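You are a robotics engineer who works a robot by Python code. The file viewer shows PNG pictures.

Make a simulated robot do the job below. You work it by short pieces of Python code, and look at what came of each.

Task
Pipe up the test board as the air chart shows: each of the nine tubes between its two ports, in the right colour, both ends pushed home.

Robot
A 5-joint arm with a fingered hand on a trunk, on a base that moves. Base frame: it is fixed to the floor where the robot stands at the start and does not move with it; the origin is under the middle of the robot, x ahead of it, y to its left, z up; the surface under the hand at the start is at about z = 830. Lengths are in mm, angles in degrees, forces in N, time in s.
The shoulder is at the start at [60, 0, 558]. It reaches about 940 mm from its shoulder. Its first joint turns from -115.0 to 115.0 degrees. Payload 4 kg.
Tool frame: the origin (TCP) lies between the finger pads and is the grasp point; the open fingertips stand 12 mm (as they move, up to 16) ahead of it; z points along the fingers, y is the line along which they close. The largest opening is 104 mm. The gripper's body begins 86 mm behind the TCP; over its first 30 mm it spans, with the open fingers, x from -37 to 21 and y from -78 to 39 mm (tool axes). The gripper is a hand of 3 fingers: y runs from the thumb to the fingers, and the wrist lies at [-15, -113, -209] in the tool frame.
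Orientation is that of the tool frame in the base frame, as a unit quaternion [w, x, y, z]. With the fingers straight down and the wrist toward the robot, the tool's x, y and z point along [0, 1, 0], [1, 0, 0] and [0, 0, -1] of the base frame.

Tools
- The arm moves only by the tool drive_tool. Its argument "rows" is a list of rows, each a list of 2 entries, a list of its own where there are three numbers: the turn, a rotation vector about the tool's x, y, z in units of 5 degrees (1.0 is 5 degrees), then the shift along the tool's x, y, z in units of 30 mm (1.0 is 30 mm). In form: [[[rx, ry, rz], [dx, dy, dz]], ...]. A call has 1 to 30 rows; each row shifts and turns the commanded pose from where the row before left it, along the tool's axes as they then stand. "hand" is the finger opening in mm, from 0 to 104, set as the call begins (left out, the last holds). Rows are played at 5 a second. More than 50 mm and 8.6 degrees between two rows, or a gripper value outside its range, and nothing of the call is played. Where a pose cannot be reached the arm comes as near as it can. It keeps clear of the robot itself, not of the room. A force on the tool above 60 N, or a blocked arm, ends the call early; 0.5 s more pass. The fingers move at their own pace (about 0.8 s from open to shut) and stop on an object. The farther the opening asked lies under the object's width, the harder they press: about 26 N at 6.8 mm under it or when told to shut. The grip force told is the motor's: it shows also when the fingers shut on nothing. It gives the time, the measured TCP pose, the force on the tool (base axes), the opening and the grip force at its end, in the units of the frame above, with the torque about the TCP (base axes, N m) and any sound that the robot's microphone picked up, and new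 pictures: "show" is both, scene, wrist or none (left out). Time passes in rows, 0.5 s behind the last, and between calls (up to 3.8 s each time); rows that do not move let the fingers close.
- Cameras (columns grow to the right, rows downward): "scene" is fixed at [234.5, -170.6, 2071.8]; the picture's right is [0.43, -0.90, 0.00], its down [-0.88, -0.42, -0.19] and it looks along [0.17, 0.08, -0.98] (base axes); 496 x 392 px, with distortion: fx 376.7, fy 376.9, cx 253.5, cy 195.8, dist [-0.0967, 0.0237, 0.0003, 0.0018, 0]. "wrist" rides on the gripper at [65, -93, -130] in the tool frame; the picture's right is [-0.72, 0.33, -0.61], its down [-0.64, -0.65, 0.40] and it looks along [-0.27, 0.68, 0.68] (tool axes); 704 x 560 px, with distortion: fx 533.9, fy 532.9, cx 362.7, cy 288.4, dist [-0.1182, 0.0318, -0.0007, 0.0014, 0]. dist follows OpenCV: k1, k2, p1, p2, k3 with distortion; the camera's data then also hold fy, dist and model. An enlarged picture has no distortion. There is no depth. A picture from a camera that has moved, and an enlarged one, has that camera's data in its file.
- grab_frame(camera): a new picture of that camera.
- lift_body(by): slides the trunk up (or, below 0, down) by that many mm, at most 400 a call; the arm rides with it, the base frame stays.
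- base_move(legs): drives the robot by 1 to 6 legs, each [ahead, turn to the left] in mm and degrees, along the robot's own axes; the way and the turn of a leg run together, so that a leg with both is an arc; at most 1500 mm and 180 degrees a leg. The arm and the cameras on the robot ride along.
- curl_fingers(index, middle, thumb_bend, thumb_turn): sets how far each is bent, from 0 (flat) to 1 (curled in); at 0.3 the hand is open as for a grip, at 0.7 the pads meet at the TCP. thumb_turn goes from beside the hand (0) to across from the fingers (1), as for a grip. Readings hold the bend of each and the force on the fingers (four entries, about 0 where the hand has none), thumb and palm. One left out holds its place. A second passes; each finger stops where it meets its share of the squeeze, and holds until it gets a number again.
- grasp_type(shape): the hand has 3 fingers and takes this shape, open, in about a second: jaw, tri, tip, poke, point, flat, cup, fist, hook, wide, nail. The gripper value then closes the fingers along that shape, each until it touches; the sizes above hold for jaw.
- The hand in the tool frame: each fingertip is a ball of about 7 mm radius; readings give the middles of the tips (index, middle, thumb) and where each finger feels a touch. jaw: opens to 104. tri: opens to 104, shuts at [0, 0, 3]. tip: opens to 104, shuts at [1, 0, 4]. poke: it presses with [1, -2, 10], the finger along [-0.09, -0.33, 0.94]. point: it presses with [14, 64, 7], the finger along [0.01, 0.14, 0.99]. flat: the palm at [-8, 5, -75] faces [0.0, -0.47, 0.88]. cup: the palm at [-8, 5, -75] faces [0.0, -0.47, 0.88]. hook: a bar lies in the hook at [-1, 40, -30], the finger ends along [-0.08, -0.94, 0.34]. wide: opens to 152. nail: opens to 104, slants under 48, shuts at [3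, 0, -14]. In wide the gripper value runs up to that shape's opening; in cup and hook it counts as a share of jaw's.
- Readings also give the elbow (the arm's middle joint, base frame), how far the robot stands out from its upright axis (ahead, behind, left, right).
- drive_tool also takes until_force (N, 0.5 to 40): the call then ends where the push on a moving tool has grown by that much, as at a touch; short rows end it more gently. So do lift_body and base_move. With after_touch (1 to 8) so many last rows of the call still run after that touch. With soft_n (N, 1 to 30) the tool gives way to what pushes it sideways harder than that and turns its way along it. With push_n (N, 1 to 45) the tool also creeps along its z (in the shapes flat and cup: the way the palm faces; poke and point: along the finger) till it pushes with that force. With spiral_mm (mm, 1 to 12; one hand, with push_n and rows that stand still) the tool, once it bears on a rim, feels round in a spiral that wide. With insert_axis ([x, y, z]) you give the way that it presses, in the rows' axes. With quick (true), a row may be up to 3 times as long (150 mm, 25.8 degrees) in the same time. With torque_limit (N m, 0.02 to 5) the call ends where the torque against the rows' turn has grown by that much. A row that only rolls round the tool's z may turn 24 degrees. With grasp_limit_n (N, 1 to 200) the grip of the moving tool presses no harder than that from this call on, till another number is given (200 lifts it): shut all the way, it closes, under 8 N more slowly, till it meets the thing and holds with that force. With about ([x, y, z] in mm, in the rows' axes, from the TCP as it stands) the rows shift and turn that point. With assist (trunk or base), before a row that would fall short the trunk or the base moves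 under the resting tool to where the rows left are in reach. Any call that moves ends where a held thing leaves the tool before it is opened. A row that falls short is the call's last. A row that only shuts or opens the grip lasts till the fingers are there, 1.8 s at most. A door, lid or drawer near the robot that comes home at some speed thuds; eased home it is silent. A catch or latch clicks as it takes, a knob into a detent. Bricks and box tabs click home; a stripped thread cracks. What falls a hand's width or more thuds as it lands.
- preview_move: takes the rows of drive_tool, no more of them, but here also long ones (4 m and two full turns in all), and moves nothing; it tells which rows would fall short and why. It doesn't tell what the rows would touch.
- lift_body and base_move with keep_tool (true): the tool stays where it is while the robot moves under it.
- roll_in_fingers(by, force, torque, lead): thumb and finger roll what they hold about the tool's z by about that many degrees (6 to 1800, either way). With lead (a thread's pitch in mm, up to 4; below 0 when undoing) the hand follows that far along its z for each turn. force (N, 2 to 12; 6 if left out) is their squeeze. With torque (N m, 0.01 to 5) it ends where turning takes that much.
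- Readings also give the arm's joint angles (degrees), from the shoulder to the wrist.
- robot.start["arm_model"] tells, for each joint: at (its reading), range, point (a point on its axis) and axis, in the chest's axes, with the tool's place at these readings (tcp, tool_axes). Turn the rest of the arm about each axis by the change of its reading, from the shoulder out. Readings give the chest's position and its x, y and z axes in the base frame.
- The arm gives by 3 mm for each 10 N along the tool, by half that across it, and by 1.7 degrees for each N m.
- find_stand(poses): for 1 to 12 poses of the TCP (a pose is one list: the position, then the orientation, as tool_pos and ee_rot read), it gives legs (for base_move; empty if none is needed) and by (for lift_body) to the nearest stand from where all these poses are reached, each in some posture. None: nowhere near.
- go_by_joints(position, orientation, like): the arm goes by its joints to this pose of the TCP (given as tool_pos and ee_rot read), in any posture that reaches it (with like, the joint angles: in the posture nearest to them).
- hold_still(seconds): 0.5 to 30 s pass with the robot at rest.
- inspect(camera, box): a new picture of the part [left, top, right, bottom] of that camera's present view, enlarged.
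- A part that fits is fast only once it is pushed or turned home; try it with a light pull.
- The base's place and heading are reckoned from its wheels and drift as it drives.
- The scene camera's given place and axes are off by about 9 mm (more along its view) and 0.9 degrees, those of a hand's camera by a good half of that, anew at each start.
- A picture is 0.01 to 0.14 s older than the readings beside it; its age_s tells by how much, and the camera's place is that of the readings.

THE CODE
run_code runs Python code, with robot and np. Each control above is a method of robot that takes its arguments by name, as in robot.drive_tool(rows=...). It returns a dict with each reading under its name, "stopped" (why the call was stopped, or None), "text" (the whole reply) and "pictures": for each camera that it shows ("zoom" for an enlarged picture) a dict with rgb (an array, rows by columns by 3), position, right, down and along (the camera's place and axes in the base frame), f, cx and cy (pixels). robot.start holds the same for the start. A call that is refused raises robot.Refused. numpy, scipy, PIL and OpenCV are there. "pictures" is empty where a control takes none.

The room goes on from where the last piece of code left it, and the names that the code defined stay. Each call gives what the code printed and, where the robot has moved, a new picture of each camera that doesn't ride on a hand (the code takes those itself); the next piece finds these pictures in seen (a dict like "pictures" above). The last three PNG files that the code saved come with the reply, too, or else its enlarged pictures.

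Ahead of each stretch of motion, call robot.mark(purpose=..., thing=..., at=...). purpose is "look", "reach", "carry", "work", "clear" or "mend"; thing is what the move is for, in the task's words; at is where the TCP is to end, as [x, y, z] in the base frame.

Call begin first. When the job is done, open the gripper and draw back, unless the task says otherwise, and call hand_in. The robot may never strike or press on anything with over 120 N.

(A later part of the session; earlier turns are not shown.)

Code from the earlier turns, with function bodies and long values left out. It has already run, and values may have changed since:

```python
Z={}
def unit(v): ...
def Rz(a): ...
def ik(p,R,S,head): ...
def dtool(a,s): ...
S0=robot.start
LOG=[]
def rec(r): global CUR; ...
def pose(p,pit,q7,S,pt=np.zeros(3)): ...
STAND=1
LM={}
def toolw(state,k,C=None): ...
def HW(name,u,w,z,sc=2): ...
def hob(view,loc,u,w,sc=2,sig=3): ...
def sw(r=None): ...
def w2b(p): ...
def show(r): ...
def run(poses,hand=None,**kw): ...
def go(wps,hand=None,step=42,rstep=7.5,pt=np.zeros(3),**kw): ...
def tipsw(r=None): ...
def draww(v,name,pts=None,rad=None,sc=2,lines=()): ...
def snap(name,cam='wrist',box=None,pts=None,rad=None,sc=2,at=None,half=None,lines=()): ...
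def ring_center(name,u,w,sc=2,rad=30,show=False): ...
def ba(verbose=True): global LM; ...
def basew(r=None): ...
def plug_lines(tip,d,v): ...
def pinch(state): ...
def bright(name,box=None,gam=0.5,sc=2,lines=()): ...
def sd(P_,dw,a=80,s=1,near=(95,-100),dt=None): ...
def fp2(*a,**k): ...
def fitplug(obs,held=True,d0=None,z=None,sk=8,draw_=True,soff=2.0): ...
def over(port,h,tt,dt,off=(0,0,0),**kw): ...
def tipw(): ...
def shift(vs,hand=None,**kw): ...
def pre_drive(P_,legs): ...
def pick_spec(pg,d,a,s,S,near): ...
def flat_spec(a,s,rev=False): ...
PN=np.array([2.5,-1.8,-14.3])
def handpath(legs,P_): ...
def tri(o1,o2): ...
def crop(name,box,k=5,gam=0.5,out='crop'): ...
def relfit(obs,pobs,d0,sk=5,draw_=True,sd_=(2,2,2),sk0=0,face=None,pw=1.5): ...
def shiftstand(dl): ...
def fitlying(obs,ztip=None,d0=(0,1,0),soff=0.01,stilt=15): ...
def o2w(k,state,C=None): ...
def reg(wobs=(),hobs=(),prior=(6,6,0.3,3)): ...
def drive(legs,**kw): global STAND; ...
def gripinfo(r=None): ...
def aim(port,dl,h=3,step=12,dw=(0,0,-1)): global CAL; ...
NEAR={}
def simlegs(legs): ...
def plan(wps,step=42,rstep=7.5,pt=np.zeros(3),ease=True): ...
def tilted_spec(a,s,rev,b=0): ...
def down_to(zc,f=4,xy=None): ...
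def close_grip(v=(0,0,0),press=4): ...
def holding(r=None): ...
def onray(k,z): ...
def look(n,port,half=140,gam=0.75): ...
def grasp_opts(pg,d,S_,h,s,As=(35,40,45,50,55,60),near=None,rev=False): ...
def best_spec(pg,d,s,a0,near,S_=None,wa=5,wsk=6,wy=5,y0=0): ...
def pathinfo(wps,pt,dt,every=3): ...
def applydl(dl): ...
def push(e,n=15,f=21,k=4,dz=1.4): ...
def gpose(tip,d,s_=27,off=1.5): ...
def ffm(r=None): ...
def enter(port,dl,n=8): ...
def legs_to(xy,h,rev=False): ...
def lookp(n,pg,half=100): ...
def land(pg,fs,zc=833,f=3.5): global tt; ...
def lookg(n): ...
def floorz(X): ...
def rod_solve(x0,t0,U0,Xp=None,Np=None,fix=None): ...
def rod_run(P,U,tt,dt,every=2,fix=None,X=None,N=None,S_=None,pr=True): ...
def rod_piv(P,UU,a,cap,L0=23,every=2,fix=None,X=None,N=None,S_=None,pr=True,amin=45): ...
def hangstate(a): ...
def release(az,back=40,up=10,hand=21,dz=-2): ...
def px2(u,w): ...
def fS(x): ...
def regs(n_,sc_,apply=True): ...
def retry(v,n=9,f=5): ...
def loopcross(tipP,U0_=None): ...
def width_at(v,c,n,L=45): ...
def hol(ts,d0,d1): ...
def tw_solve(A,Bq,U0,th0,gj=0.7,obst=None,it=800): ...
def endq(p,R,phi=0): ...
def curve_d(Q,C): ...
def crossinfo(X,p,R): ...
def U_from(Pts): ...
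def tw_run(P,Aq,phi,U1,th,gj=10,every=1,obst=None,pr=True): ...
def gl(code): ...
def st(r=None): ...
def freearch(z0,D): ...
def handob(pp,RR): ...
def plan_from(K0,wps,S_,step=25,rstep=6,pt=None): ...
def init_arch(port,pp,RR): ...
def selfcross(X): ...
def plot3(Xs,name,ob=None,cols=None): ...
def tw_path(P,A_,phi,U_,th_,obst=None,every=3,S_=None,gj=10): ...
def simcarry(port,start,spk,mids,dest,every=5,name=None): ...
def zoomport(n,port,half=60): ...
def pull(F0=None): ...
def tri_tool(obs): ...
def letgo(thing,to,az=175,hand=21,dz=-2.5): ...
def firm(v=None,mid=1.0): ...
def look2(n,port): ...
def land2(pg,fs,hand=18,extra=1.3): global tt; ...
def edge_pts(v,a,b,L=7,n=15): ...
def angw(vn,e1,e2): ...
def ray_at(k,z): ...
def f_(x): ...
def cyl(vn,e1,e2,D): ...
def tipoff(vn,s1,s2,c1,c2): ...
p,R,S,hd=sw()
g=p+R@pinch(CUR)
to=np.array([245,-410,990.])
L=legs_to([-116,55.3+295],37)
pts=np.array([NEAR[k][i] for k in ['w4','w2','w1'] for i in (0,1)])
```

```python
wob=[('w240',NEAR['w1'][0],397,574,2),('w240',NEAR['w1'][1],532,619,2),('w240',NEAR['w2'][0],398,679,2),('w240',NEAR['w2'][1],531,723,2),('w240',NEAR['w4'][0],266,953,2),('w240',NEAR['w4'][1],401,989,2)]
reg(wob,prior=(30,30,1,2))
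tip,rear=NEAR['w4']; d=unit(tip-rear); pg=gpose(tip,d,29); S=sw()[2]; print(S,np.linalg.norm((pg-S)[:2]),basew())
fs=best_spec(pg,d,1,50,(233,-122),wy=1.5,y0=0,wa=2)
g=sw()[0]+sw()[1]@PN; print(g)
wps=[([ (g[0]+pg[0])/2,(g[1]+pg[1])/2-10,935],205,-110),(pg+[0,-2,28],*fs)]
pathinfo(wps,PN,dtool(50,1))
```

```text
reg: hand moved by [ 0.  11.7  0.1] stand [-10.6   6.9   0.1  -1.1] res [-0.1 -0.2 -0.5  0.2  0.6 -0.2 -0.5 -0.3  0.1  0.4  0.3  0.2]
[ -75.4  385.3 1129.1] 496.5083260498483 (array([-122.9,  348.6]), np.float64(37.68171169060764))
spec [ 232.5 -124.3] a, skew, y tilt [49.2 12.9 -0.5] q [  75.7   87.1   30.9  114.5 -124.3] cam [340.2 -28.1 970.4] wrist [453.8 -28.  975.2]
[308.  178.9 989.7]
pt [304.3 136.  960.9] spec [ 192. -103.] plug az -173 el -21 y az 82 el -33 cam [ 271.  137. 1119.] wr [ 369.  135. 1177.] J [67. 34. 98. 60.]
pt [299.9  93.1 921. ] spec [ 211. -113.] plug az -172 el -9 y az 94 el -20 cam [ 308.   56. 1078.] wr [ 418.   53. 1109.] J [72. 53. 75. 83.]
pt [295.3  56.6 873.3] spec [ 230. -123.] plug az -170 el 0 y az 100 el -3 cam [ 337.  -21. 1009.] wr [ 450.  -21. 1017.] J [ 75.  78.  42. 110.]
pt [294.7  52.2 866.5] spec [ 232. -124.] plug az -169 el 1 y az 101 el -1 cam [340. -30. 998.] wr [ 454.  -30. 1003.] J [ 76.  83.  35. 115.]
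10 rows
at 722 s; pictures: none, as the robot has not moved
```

```python
seenst={}
for k,v in Z.items():
    try:
        p_,R_=toolw(v['state'],v['stand'])
    except Exception as e: continue
    g_=p_+R_@PN
    if g_[2]<850 and g_[0]<330 and g_[1]>-130 and v['state']['grip_force']>15:
        seenst[v['stand']]=(k,np.round(g_),'y az %.1f'%np.degrees(np.arctan2(R_[1,1],R_[0,1])),'y el %.1f'%np.degrees(np.arcsin(R_[2,1])),'z el %.1f'%np.degrees(np.arcsin(R_[2,2])),v['state']['joint angles'] if 'joint angles' in v['state'] else [x for x in v['state'] if 'angle' in x])
for k,v in seenst.items(): print(k,v)
for z in (840,832):
    pp,RR=pose(np.array([pg[0],pg[1]-3,z]),*fs,S,PN); print(ik(pp,RR,S,sw()[3]))
```

```text
6 ('w52', array([ 252., -121.,  839.]), 'y az 99.6', 'y el 3.1', 'z el -50.0', [103.9, 72.9, 0.0, 62.3, 0.0, 99.4, -128.1])
9 ('s96', array([250.,  81., 837.]), 'y az 100.3', 'y el -0.5', 'z el -47.3', [102.4, 82.8, 0.0, 40.7, 0.0, 110.1, -122.8])
12 ('s150', array([283., -65., 837.]), 'y az 101.5', 'y el 2.9', 'z el -50.8', [75.9, 85.5, 0.0, 34.9, 0.0, 113.5, -128.6])
14 ('s169', array([260., -38., 836.]), 'y az 100.0', 'y el 1.5', 'z el -49.0', [77.6, 81.9, 0.0, 42.9, 0.0, 109.2, -125.9])
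16 ('s194', array([264.,   8., 836.]), 'y az 98.7', 'y el -0.3', 'z el -49.6', [78.3, 82.4, 0.0, 40.9, 0.0, 109.1, -124.9])
(array([  75.9,   87.8,   29.2,  115.5, -124.3]), np.float64(1.0671724083265861e-14))
(array([  75.9,   89.6,   27. ,  115.9, -124.3]), np.float64(1.0671724083265861e-14))
at 722 s; pictures: none, as the robot has not moved
```

```python
fs=(231.5,-124.0)
wps=[([ (g[0]+pg[0])/2,(g[1]+pg[1])/2-10,935],205,-110),(pg+[0,-2,28],*fs)]
r=go(wps,pt=PN,hand=17.5); lookp(241,pg); print(tipsw())
```

```text
t 724.6 stop None | p [287.9  50.8 854.8] spec [ 231.5 -123.9] F [-0.1 -0.3 -0.5] M [ -3.  36. -10.] gap 17.0 grip 0.1 ff [0.1, 0.1, 0.0, 0.0, 0.0, 0.0]
   > joints allow a turn about the tool's z of: [0.0, 0.0]
[[291.2  66.9 865.8]
 [325.3  53.9 885.5]
 [298.7  36.1 867.9]]
at 725 s; pictures: scene, w241b.png, s241.png
```

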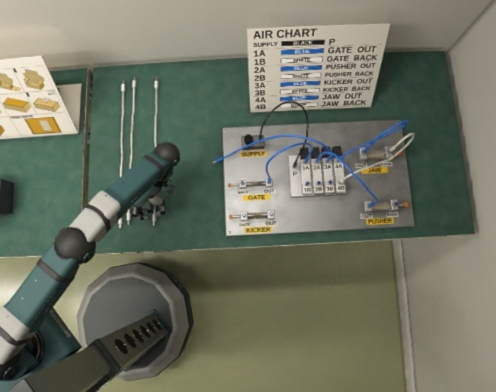

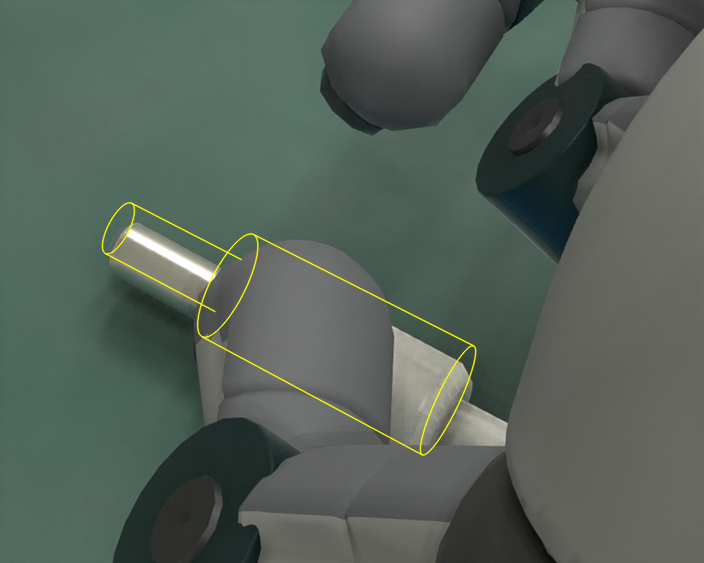

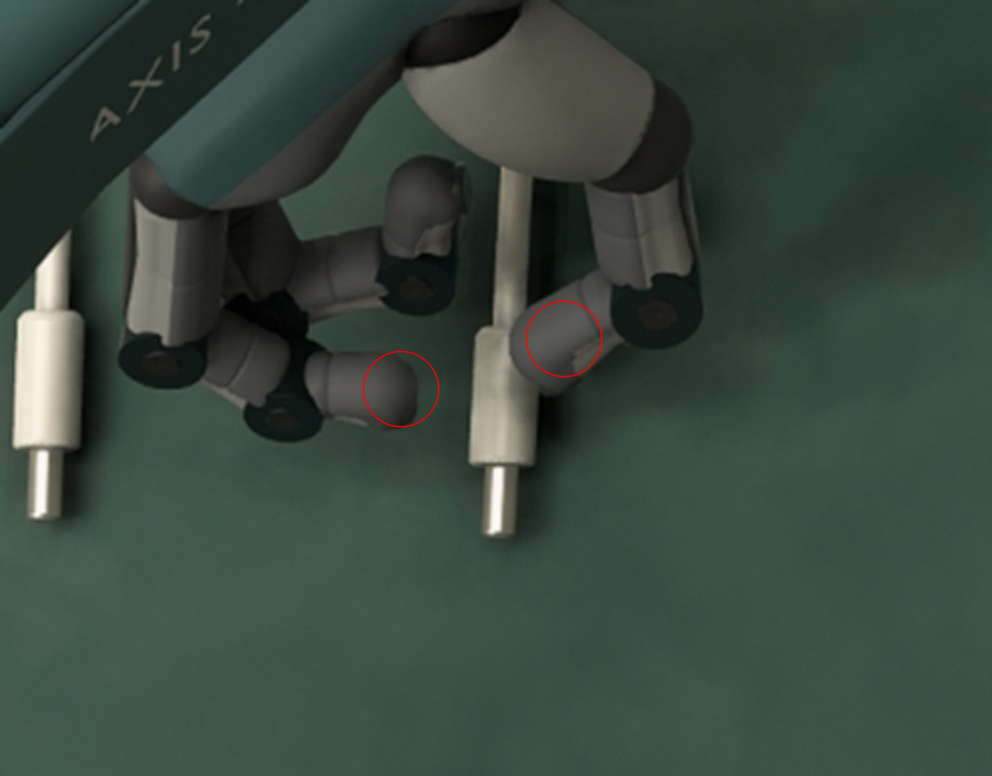

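```python
reg([('w241',tip,124,246,1),('w241',rear,444,412,1)],[('s241',0,380,390),('s241',2,549,347)])
pg=gpose(tip,d,29)+[0,-3,0]; print(pg,tipsw()[[0,2]])
r=land2(pg,fs,hand=None); lookp(242,pg,half=90)
```

```text
reg: hand moved by [-0.8  2.9 -0.7] stand [-11.3  10.    0.1  -1.8] res [-2.1  0.1  0.3  1.7  2.   1.4 -0.  -1. ]
[294.7  51.2 838.5] [[290.4  69.8 865.1]
 [297.9  39.  867.2]]
t 725.3 stop None | p [287.1  54.3 835. ] spec [ 231.7 -124. ] F [-0.5 -0.4  0.2] M [-38.  55.   0.] gap 17.0 grip 0.0 ff [0.1, 0.0, 0.1, 0.0, 0.0, 0.0]
   > joints allow a turn about the tool's z of: [0.0, 0.0]
t 727.0 stop stopped in row 6: the force on the tool changed by as much as was asked; the commanded pose now lies on the row's line, as far along as the tool got | p [287.8  50.  823.8] spec [ 231.5 -124.2] F [-0.8  0.3  1.4] M [ 21. -45.  10.] gap 17.9 grip 0.1 ff [0.1, 0.0, 0.0, 0.0, 0.0, 0.0]
   > joints allow a turn about the tool's z of: [0.0, 0.0]
   > stopped in row 6: the force on the tool changed by as much as was asked; the commanded pose now lies on the row's line, as far along as the tool got
[[291.1  66.1 834.9]
 [298.6  35.3 836.9]] [295.3  49.8 836.4]
at 727 s; pictures: scene, w242b.png, s242.png
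```

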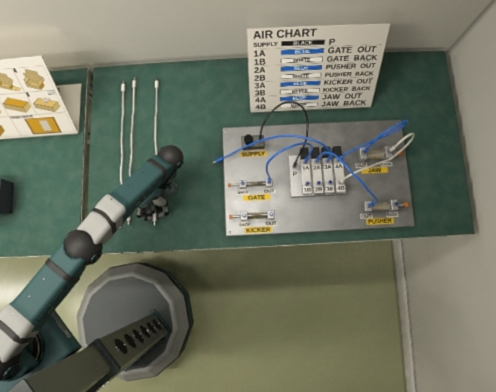

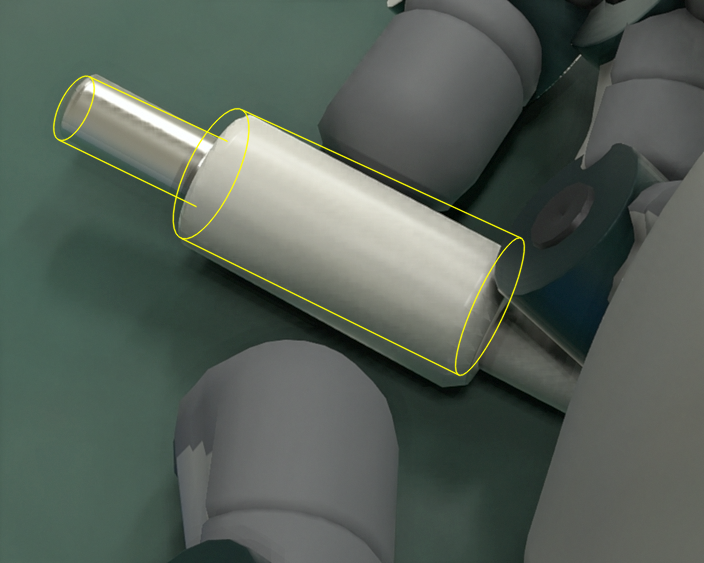

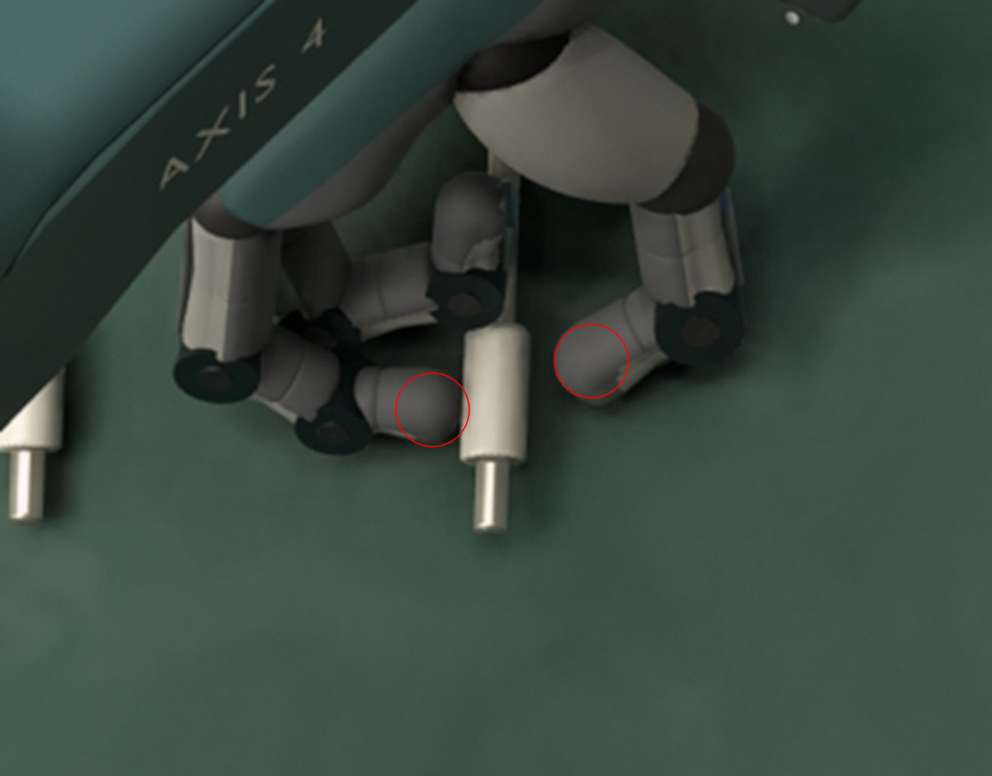

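```python
r=shift([[-0.3,0.8,-1],[-0.6,1.5,-1.8],[-0.6,1.5,-1.8]],hand=9); gripinfo()
r=firm(); lookg(243)
```

```text
t 728.1 stop None | p [287.2  50.9 822.5] spec [ 231.5 -124.2] F [-1.8  0.5  2.7] M [ 47. -60.  10.] gap 9.6 grip 10.5 ff [12.4, 0.1, 0.0, 0.0, 11.4, 0.0]
   > touch: [[3.5, 6.6, -13.5], -, [3.5, -4.6, -13.7]]
   > joints allow a turn about the tool's z of: [0.0, 0.0]
728.1 gap 9.6 grip 10.5 ff 12.4 11.4 balls 20.3 touch-centre [0.4 0.6 2. ]
728.8 gap 7.9 grip 26.5 ff 21.3 21.2 balls 21.0 touch-centre [1.4 0.4 3.8]
729.9 gap 6.2 grip 21.3 ff 21.5 21.5 balls 21.0 touch-centre [1.7 0.6 4. ]
at 730 s; pictures: scene, w243b.png, s243.png
```

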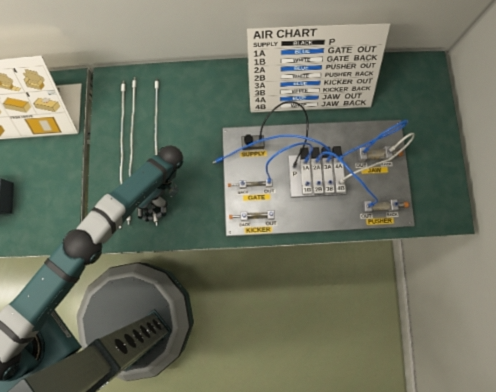

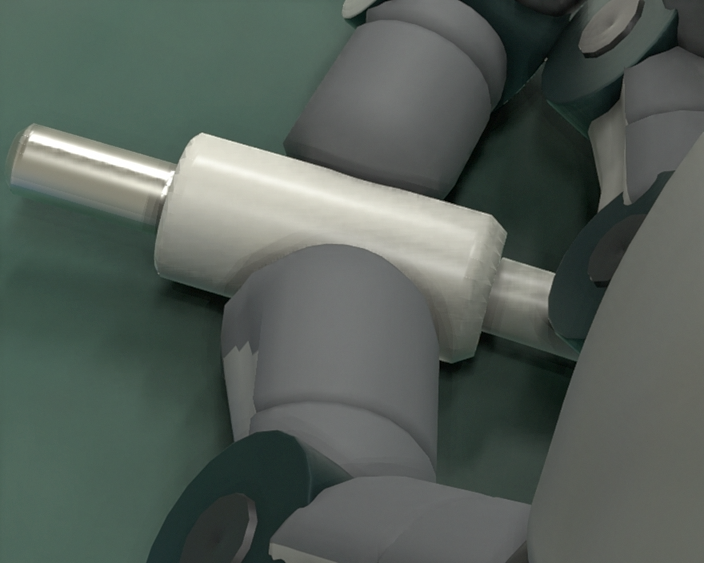

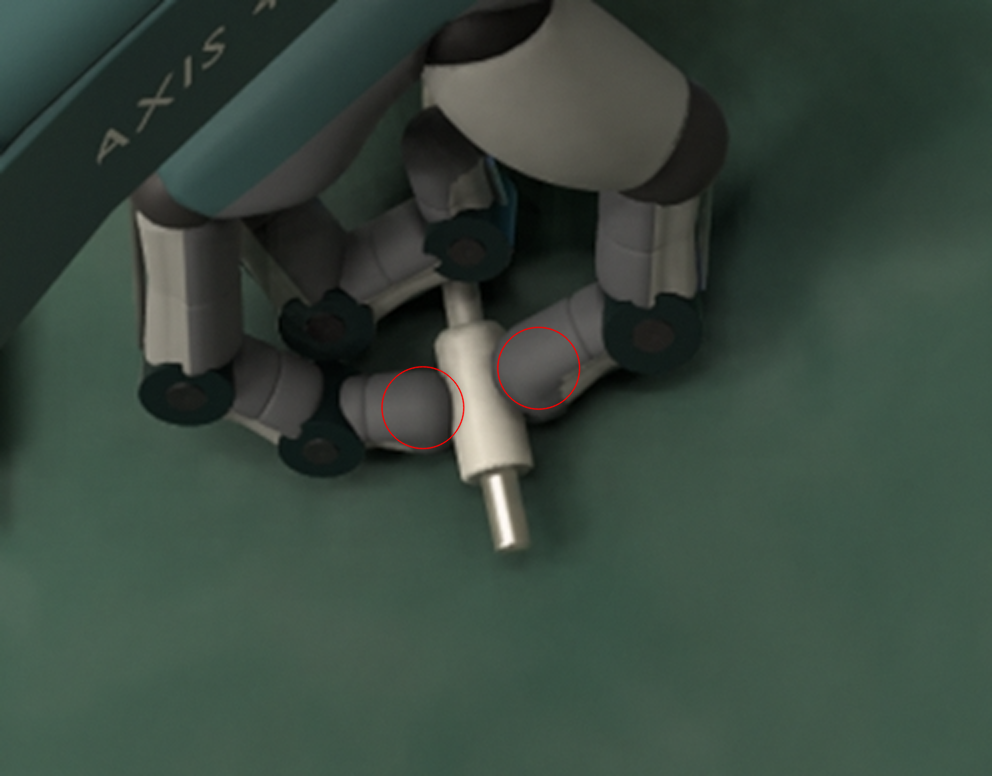

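```python
p,R,S,hd=sw(); dt=dtool(50,1); tt=pinch(CUR)+28.5*dt; tip=tipw(); Y=55.; print(tip)
wps=[(tip+[0,0,40],226,-130),([277,Y-38,930],180,-150),([335,Y-80,1040],135,-167),([395,Y-100,1200],122,-169),([432,Y-50,1335],122,-169),([460,Y+50,1385],124,-169)]
pathinfo(wps,tt,dt,every=5)
L=legs_to([-212,-470],68,True); print(L,simlegs(L))
def handpath2(legs,P_,n=8):
    c,h=basew(); rel=Rz(-h)@(np.array(P_)-np.r_[c,0]); out=[]
    for d_,a in legs:
        for i in range(40):
            h+=a/80; c=c+d_/40*np.array([np.cos(np.radians(h)),np.sin(np.radians(h))]); h+=a/80
            if i%n==n-1: out.append(np.r_[c,0]+Rz(h)@rel)
    return np.array(out)
print(handpath2(L,[460,105,1385],5))
```

```text
[262.4  47.7 834.8]
pt [267.1  36.1 907.2] spec [ 203. -142.] plug az -152 el -24 y az 109 el -18 cam [ 280.   -6. 1074.] wr [ 374.   23. 1131.] J [77. 49. 80. 74.]
pt [285.7   7.4 949.6] spec [ 168. -155.] plug az -122 el -30 y az 109 el -47 cam [ 221.   22. 1109.] wr [ 271.   92. 1183.] J [ 78.  27. 110.  31.]
pt [ 338.4  -26.6 1047.5] spec [ 134. -167.] plug az -98 el -12 y az 80 el -78 cam [ 213.   32. 1151.] wr [ 222.  137. 1194.] J [ 78.  17. 123.  -6.]
pt [ 406.8  -39.  1243. ] spec [ 122. -169.] plug az -93 el -4 y az 21 el -80 cam [ 264.   23. 1318.] wr [ 260.  133. 1346.] J [ 75.   8. 107.   7.]
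pt [ 456.5   89.3 1381.3] spec [ 124. -169.] plug az -81 el -5 y az 42 el -80 cam [ 306.  119. 1460.] wr [ 279.  225. 1490.] J [62. -0. 93. 31.]
pt [ 460.  105. 1385.] spec [ 124. -169.] plug az -79 el -5 y az 45 el -81 cam [ 309.  130. 1465.] wr [ 280.  236. 1495.] J [61. -1. 93. 32.]
26 rows
[[-439.1, 76.8], [-439.1, -46.5]] (array([-212.6, -470.1]), np.float64(67.9), array([-190.1, -414.5]), ('edge gap', 128, 'leg/wall gap', 52))
[[ 452.5  168.7 1385. ]
 [ 434.6  230.3 1385. ]
 [ 406.6  288.  1385. ]
 [ 369.3  340.3 1385. ]
 [ 323.9  385.6 1385. ]
 [ 271.6  422.7 1385. ]
 [ 213.8  450.5 1385. ]
 [ 152.2  468.4 1385. ]
 [ 222.1  376.8 1385. ]
 [ 282.5  278.7 1385. ]
 [ 332.6  175.  1385. ]
 [ 372.    66.7 1385. ]
 [ 400.2  -45.  1385. ]
 [ 416.9 -158.9 1385. ]
 [ 422.  -274.  1385. ]
 [ 415.5 -389.1 1385. ]]
at 730 s; pictures: none, as the robot has not moved
```

```python
robot.mark(purpose='carry',thing='white tube to valve port 3B',at=w2b(LM['B3']+[10,-5,40]))
r=go(wps,pt=tt); gripinfo()
L=legs_to([-203,-466],77,True); print(L,simlegs(L)); print(handpath2(L,tipw(),10))
snap('s244','scene',at=[480,120,1100],half=110); snap('w244',sc=None); bright('w244',sc=1,gam=0.8)
```

```text
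t 735.9 stop None | p [ 466.2  134.6 1389.5] spec [ 124.  -169.3] F [-0.1 -0.   0.5] M [-28. -30. -10.] gap 4.9 grip 21.8 ff [22.4, 0.0, 0.0, 0.0, 20.5, 0.1]
   > touch: [[2.9, 6.0, -12.2], -, [4.3, -5.4, -12.0]]
   > joints allow a turn about the tool's z of: [0.0, 0.0]
735.9 gap 4.9 grip 21.8 ff 22.4 20.5 balls 20.3 touch-centre [ 0.2 -0.6  3. ]
[[-434.8, 73.4], [-434.8, -34.0]] (array([-202.7, -466.1]), np.float64(77.0), array([-189.2, -407.6]), ('edge gap', 128, 'leg/wall gap', 52))
[[ 432.7  224.6 1384.5]
 [ 370.4  327.2 1384.5]
 [ 279.   404.9 1384.5]
 [ 167.8  449.9 1384.5]
 [ 267.   281.4 1384.5]
 [ 340.1  100.  1384.5]
 [ 385.7  -90.2 1384.5]
 [ 402.6 -285.  1384.5]]
at 736 s; pictures: scene, s244.png, w244b.png
```

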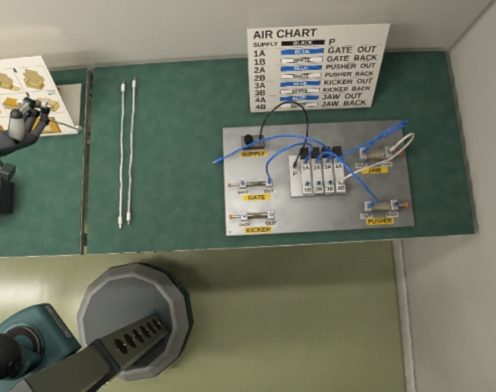

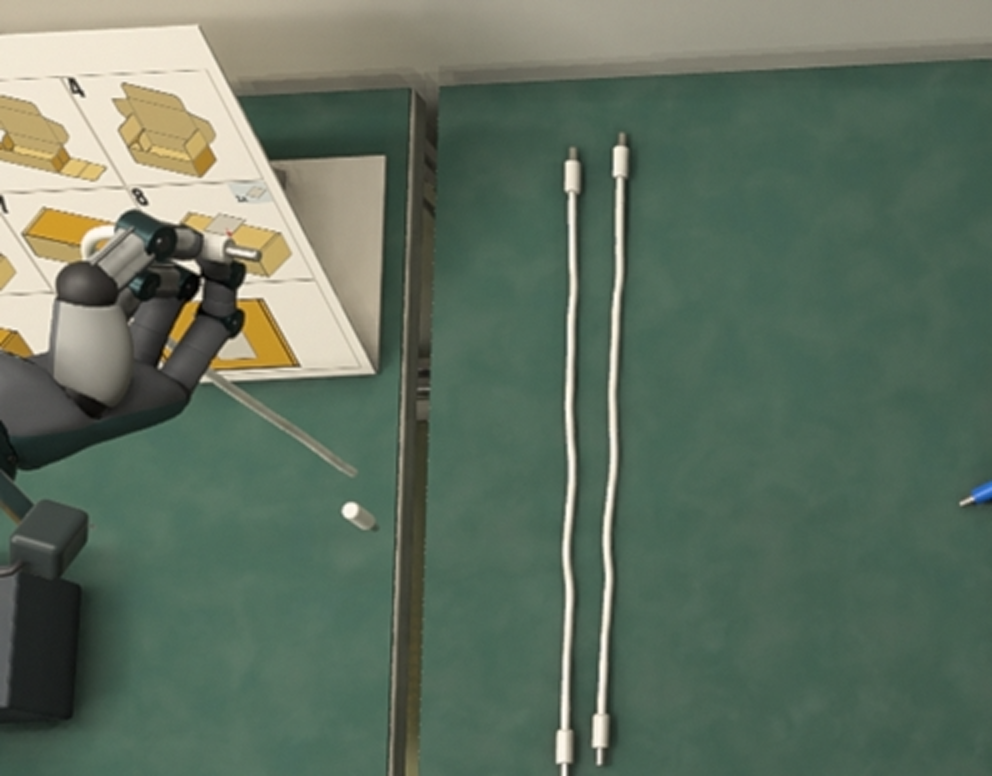

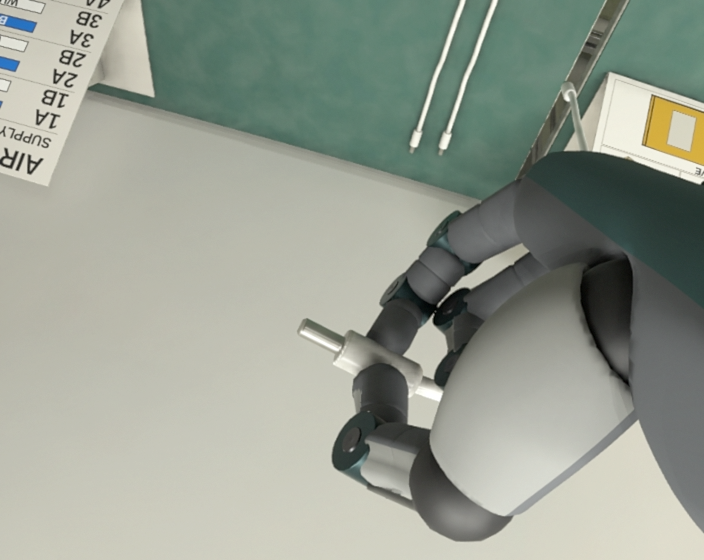

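```python
snap('s245','scene',box=[20,100,110,171]); snap('w245',box=[520,50,640,145],sc=1)
```

```text
at 740 s; pictures: s245.png, w245.png
```

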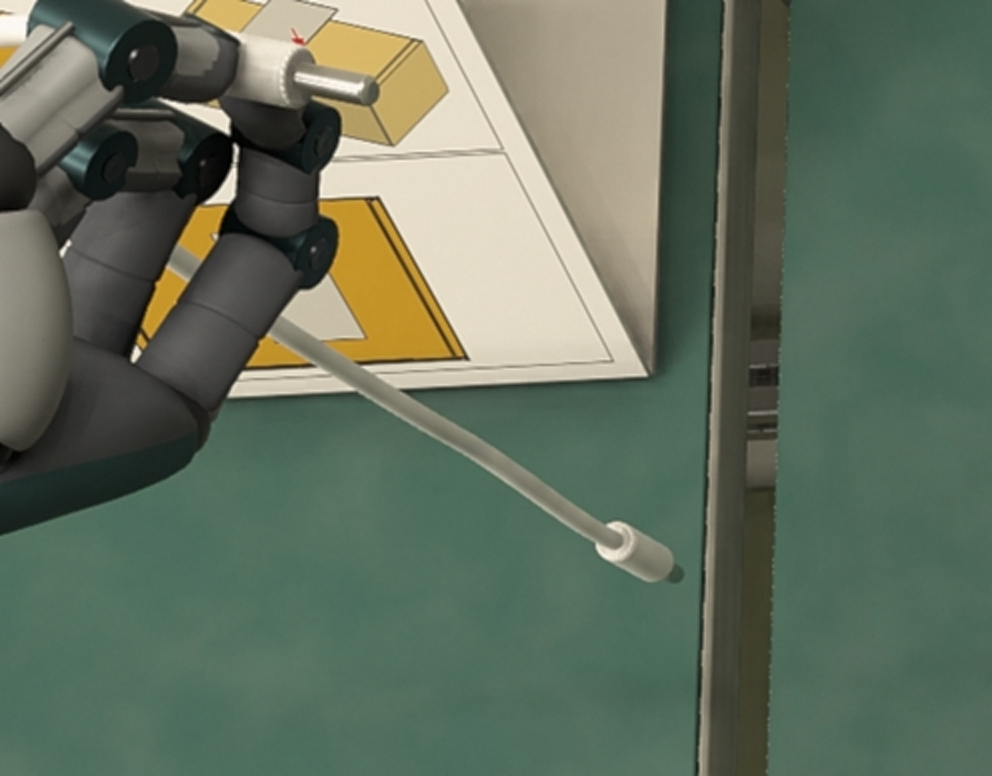

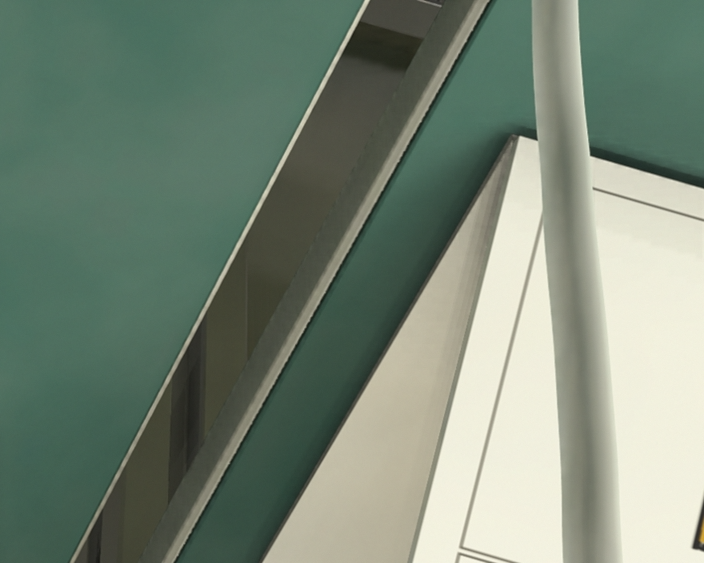

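```python
for z in (900,930,960): print(z,HW('s245',678,574,z))
v=dict(S0['pictures']['scene']); v.update(cam='scene',state=LOG[-1],stand=STAND); Z['s0']=v
draww(v,'s0',sc=2)
for u,w in [(28,362),(28,422)]: print([HW('s0',u,w,z) for z in (831,900)])
UU,X,N=hangstate(65); print(X[-1],X[len(X)//2])
E=X[-1]; print(handpath2(L,E,5))
```

```text
900 [511.1 285.3 900. ]
930 [501.2 271.  930. ]
960 [491.4 256.8 960. ]
[array([446.9, 559.8, 831. ]), array([429. , 513.6, 900. ])]
[array([340.5, 552.8, 831. ]), array([328.6, 507. , 900. ])]
[462.5 290.7 968.7] [ 461.5  276.1 1200.6]
[[ 424.5  348.3  968.7]
 [ 377.9  399.2  968.7]
 [ 323.7  442.   968.7]
 [ 263.4  475.7  968.7]
 [ 198.5  499.2  968.7]
 [ 130.7  512.2  968.7]
 [  61.7  514.1  968.7]
 [  -6.7  505.   968.7]
 [  50.5  435.4  968.7]
 [ 102.5  361.7  968.7]
 [ 148.9  284.3  968.7]
 [ 189.3  203.8  968.7]
 [ 223.8  120.4  968.7]
 [ 251.9   34.7  968.7]
 [ 273.6  -52.8  968.7]
 [ 288.8 -141.7  968.7]]
at 740 s; pictures: s0.png
```

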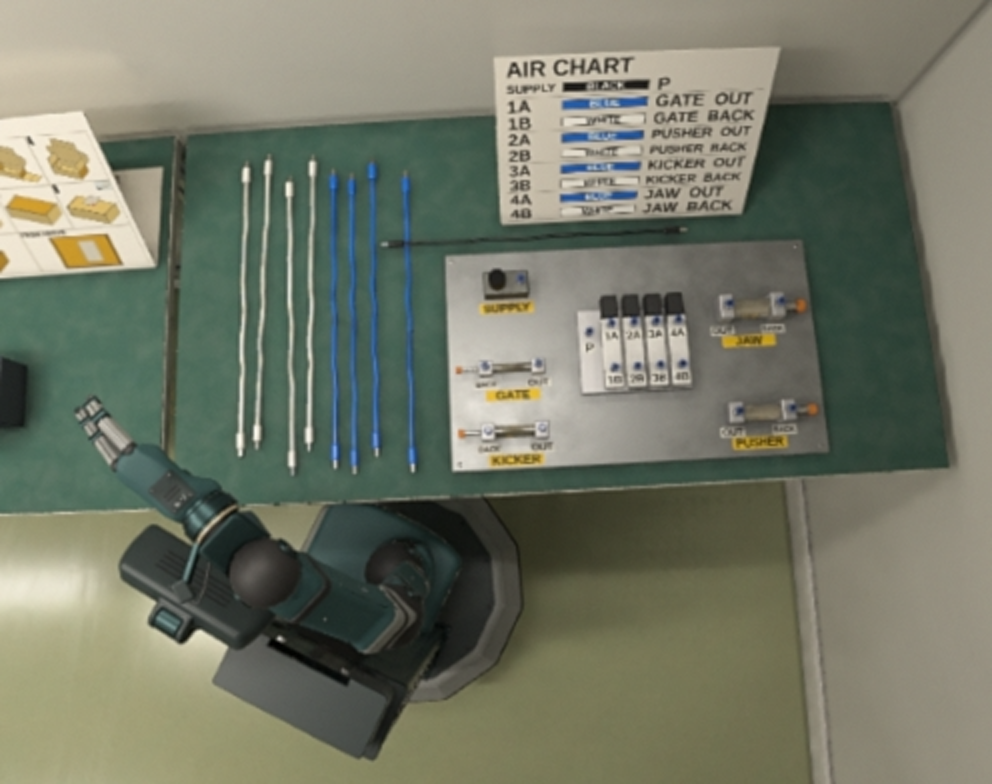

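```python
r=drive(L); gripinfo(); print(tipw())
p,R,S,hd=sw()
snap('s246','scene',at=p,half=45,pts=tipsw()[[0,2]],rad=7); snap('w246',sc=2,pts=np.array([LM[k] for k in ['GB','GO','KB','KO','B1','B2','B3','knob']]+[tipw()]),rad=5)
```

```text
plan (array([-202.7, -466.1]), np.float64(77.0), array([-189.2, -407.6]), ('edge gap', 128, 'leg/wall gap', 52))
t 746.0 stop None | p [ 397.9 -234.7 1389.8] spec [ 124. -169.] F [-0.2  0.6 -1.1] M [-49.  15. -10.] gap 4.8 grip 20.7 ff [21.7, 0.0, 0.0, 0.1, 20.0, 0.0]
   > touch: [[3.0, 6.5, -11.6], -, [3.6, -4.9, -11.6]]
   > cut short: leg 1
(array([-189.3, -456.5]), np.float64(78.42268009176321))
746.0 gap 4.8 grip 20.7 ff 21.7 20.0 balls 20.3 touch-centre [-0.1 -0.1  3.5]
[ 410.3 -259.4 1384.7]
at 746 s; pictures: scene, s246.png, w246.png
```

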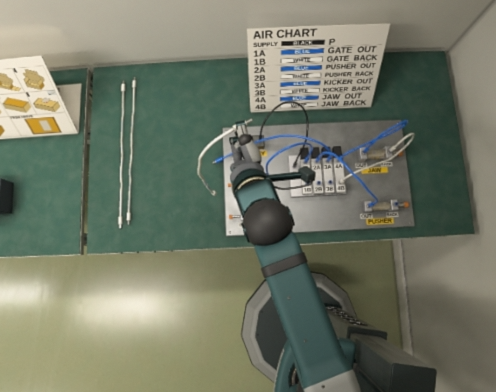

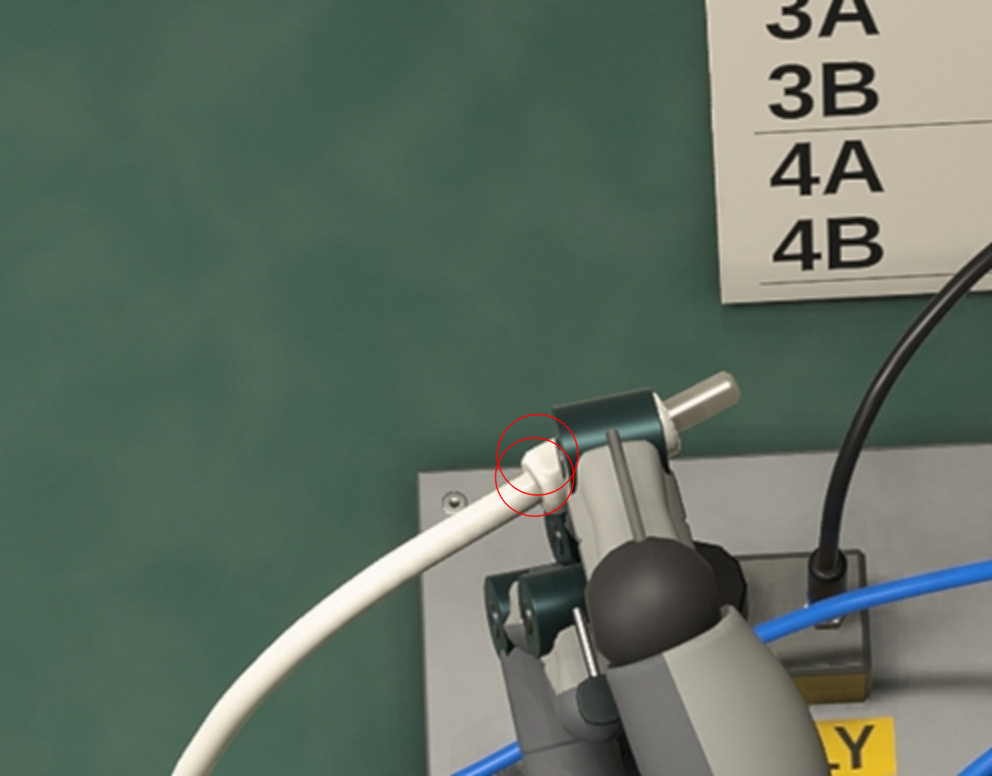

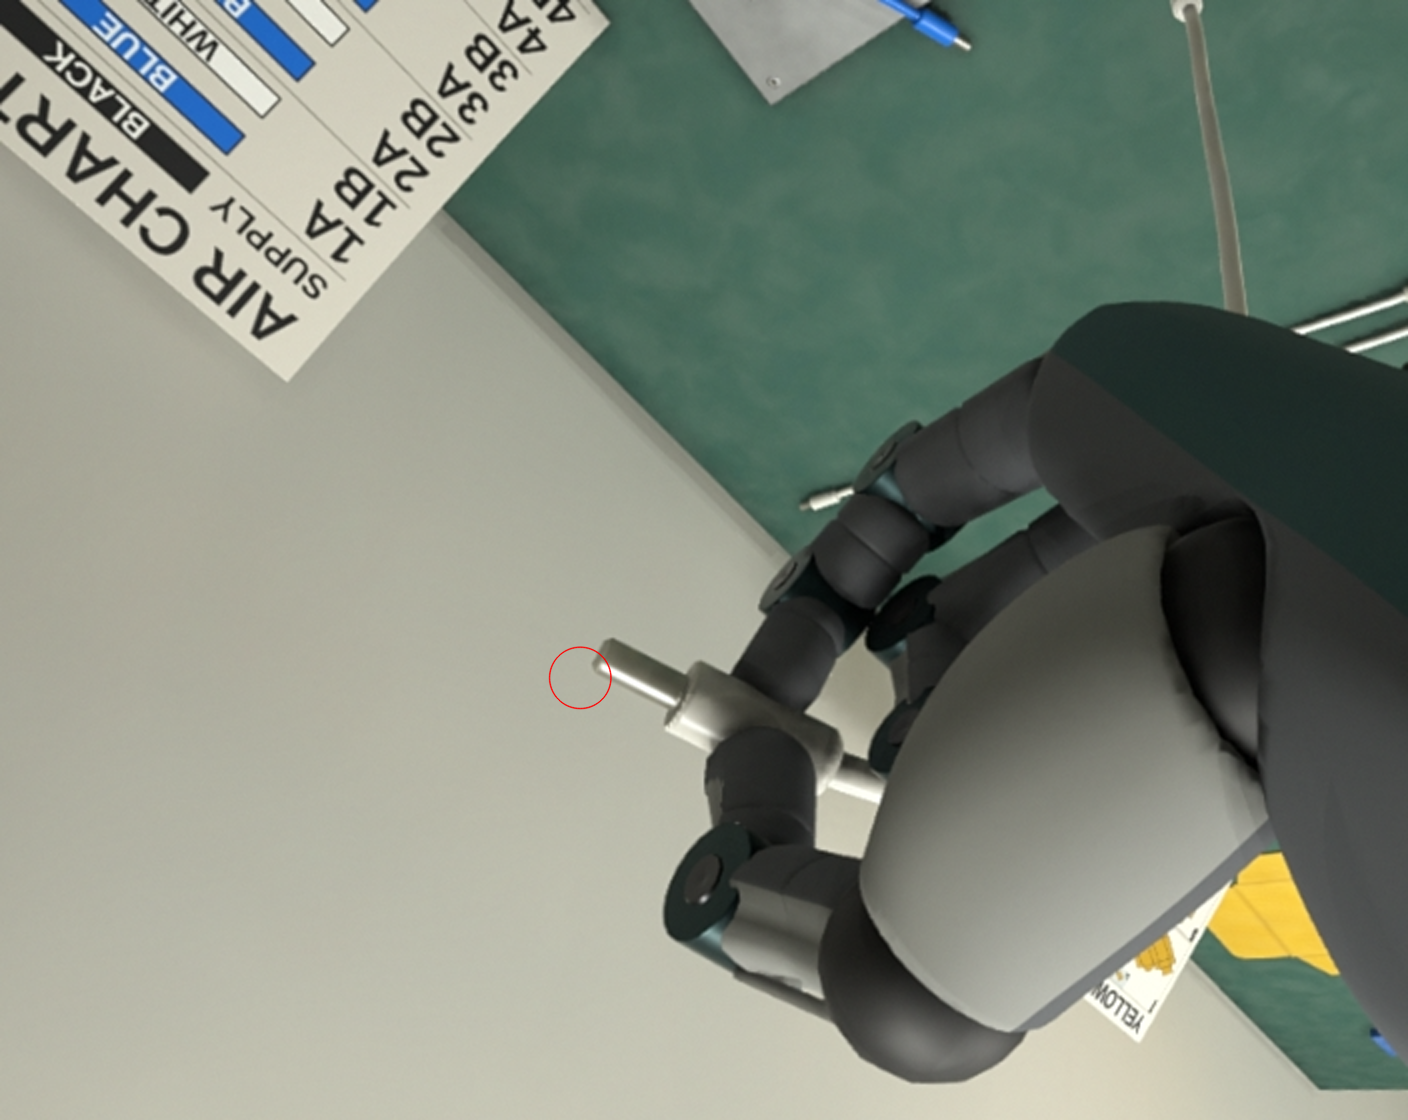

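```python
p,R,S,hd=sw(); g=p+R@pinch(CUR)
a_=HW('s246',733,385,g[2]-3); b_=HW('s246',530,472,g[2]+1); dd=unit(a_-b_); q=R.T@dd; print(a_,b_,np.linalg.norm(a_-b_),'a',np.degrees(np.arctan2(q[0],q[2])),'pinch off',a_-28.5*dd-g)
off=a_-28.5*dd-g; applydl([off[0],off[1],0]); p,R,S,hd=sw(); print(S,hd)
v=Z['s246']; snap('s247','scene',at=[330,-140,930],half=40); 
UU,X,N=hangstate(55); print(X[-1])
```

```text
[ 398.  -276.2 1385. ] [ 382.1 -239.7 1389. ] 39.98707700524861 a 78.0778875144336 pinch off [ -0.5 -10.2  -0.1]
[-177.7 -408.  1128.2] 78.42268009176321
[ 274.1 -147.3  967.4]
at 748 s; pictures: s247.png
```

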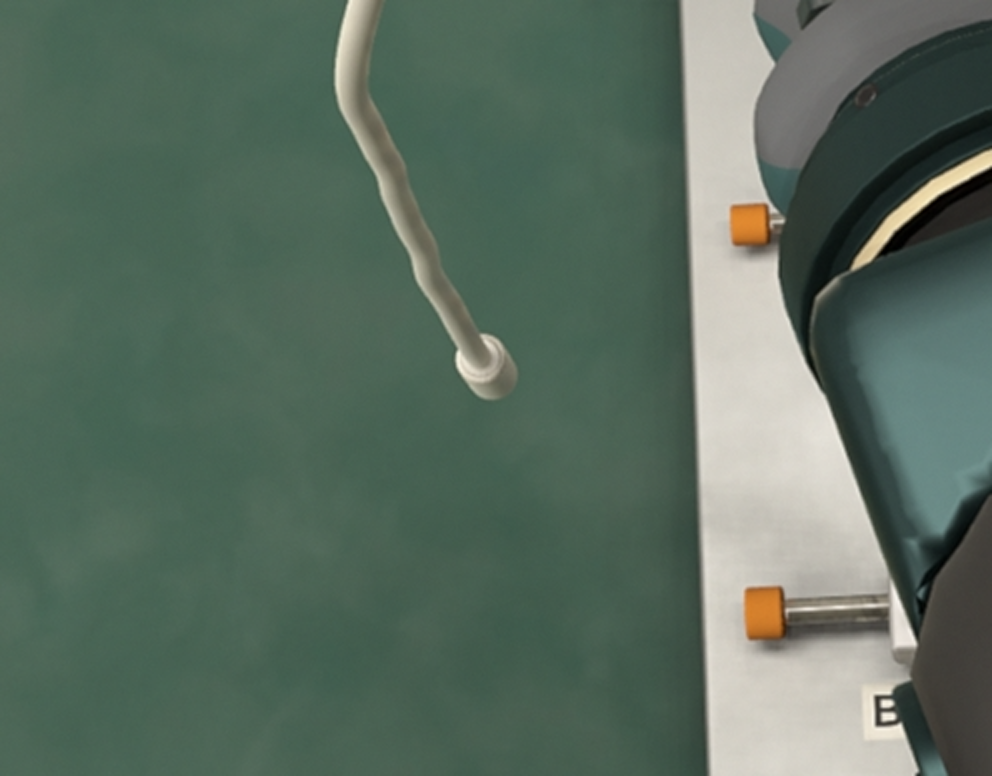

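```python
print('hang end',HW('s247',495,380,965))
UU,X,N=hangstate(76); print(X[-1])
dt=dtool(73,1); tt=pinch(CUR)+28.5*dt
w=sd(LM['B3']+[0,0,23],(0,0,-1),dt=dt,near=(105,-77)); hov=(w[0]+[0,0,28.5],w[1],w[2]); print(hov)
K0=([402,-262,1345],116,-167)
P1=plan([K0],step=26,pt=PN)
P2=plan_from(K0,[([395,-275,1250],109,-158),([378,-340,1165],103,-140),([358,-440,1050],103,-106),([362,-502,978],104,-83),hov],S,step=34,rstep=6.5,pt=PN)[1:]
import re
res=rod_piv(P1+P2,UU,76,8.0,X=X,N=N,every=2)
print(np.round(res[1][::2]))
```

```text
hang end [ 326.5 -142.2  965. ]
[ 317.4 -112.7  970.5]
(array([ 369.8, -521.8,  950.5]), np.float64(103.50302939014604), np.float64(-79.57443506215121))
 1 [ 404. -262. 1345.] [ 116. -167.] a 76 M 14.7 My -3.3 end [ 341. -123.  926.] az 115 el -88 top 1347
 3 [ 400. -270. 1277.] [ 111. -161.] a 76 M 15.2 My -4.9 end [ 338. -124.  864.] az 113 el -87 top 1281
 5 [ 392. -293. 1218.] [ 106. -152.] a 76 M 13.8 My -5.7 end [320. -99. 833.] az 110 el -82 top 1228
 7 [ 381. -339. 1167.] [ 103. -141.] a 76 M 11.1 My -5.4 end [320. -98. 833.] az 96 el -81 top 1188
 9 [ 371. -378. 1121.] [ 103. -128.] a 76 M 10.6 My -5.4 end [320. -97. 833.] az 103 el -75 top 1156
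11 [ 362. -416. 1078.] [ 103. -115.] a 76 M 11.5 My -6.1 end [320. -97. 833.] az 105 el -63 top 1126
13 [ 360. -452. 1037.] [ 103. -102.] a 53 M 10.6 My -8.6 end [320. -96. 833.] az 70 el -45 top 1086
15 [ 362. -486.  998.] [104. -88.] a 45 M 11.7 My -10.4 end [320. -96. 833.] az 75 el -30 top 1046
17 [ 371. -523.  949.] [104. -80.] a 45 M 14.1 My -12.6 end [ 319. -100.  833.] az 87 el -20 top 1001
[[ 358. -506.  982.]
 [ 342. -469. 1000.]
 [ 329. -426.  997.]
 [ 320. -384.  982.]
 [ 315. -345.  961.]
 [ 313. -307.  937.]
 [ 312. -269.  913.]
 [ 313. -230.  890.]
 [ 314. -190.  870.]
 [ 316. -149.  852.]
 [ 319. -100.  833.]]
at 748 s; pictures: none, as the robot has not moved
```

```python
K0=([396,-262,1345],116,-167)
P1=plan([K0],step=26,pt=PN)
P2=plan_from(K0,[([391,-275,1250],109,-158),([377,-340,1165],103,-140),([358,-440,1050],103,-106),([362,-502,978],104,-83),hov],S,step=34,rstep=6.5,pt=PN)[1:]
r=run(P1+P2); gripinfo()
look(248,'B3'); snap('w248a',sc=2,pts=np.array([LM[k] for k in ['B1','B2','B3','B4','A1','A2','A3']]),rad=6.2)
```

```text
t 752.6 stop None | p [ 382.1 -533.6  948.6] spec [103.4 -79.7] F [ 0.1 -0.9 -1. ] M [-27.  -8.  20.] gap 4.6 grip 21.1 ff [22.2, 0.1, 0.1, 0.0, 20.6, 0.0]
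   > touch: [[3.5, 6.4, -11.6], -, [3.5, -5.6, -12.0]]
   > joints allow a turn about the tool's z of: [0.0, -20.0]
752.6 gap 4.6 grip 21.1 ff 22.2 20.6 balls 20.3 touch-centre [ 0.1 -0.5  3.3]
at 753 s; pictures: scene, w248b.png, s248.png, w248a.png
```

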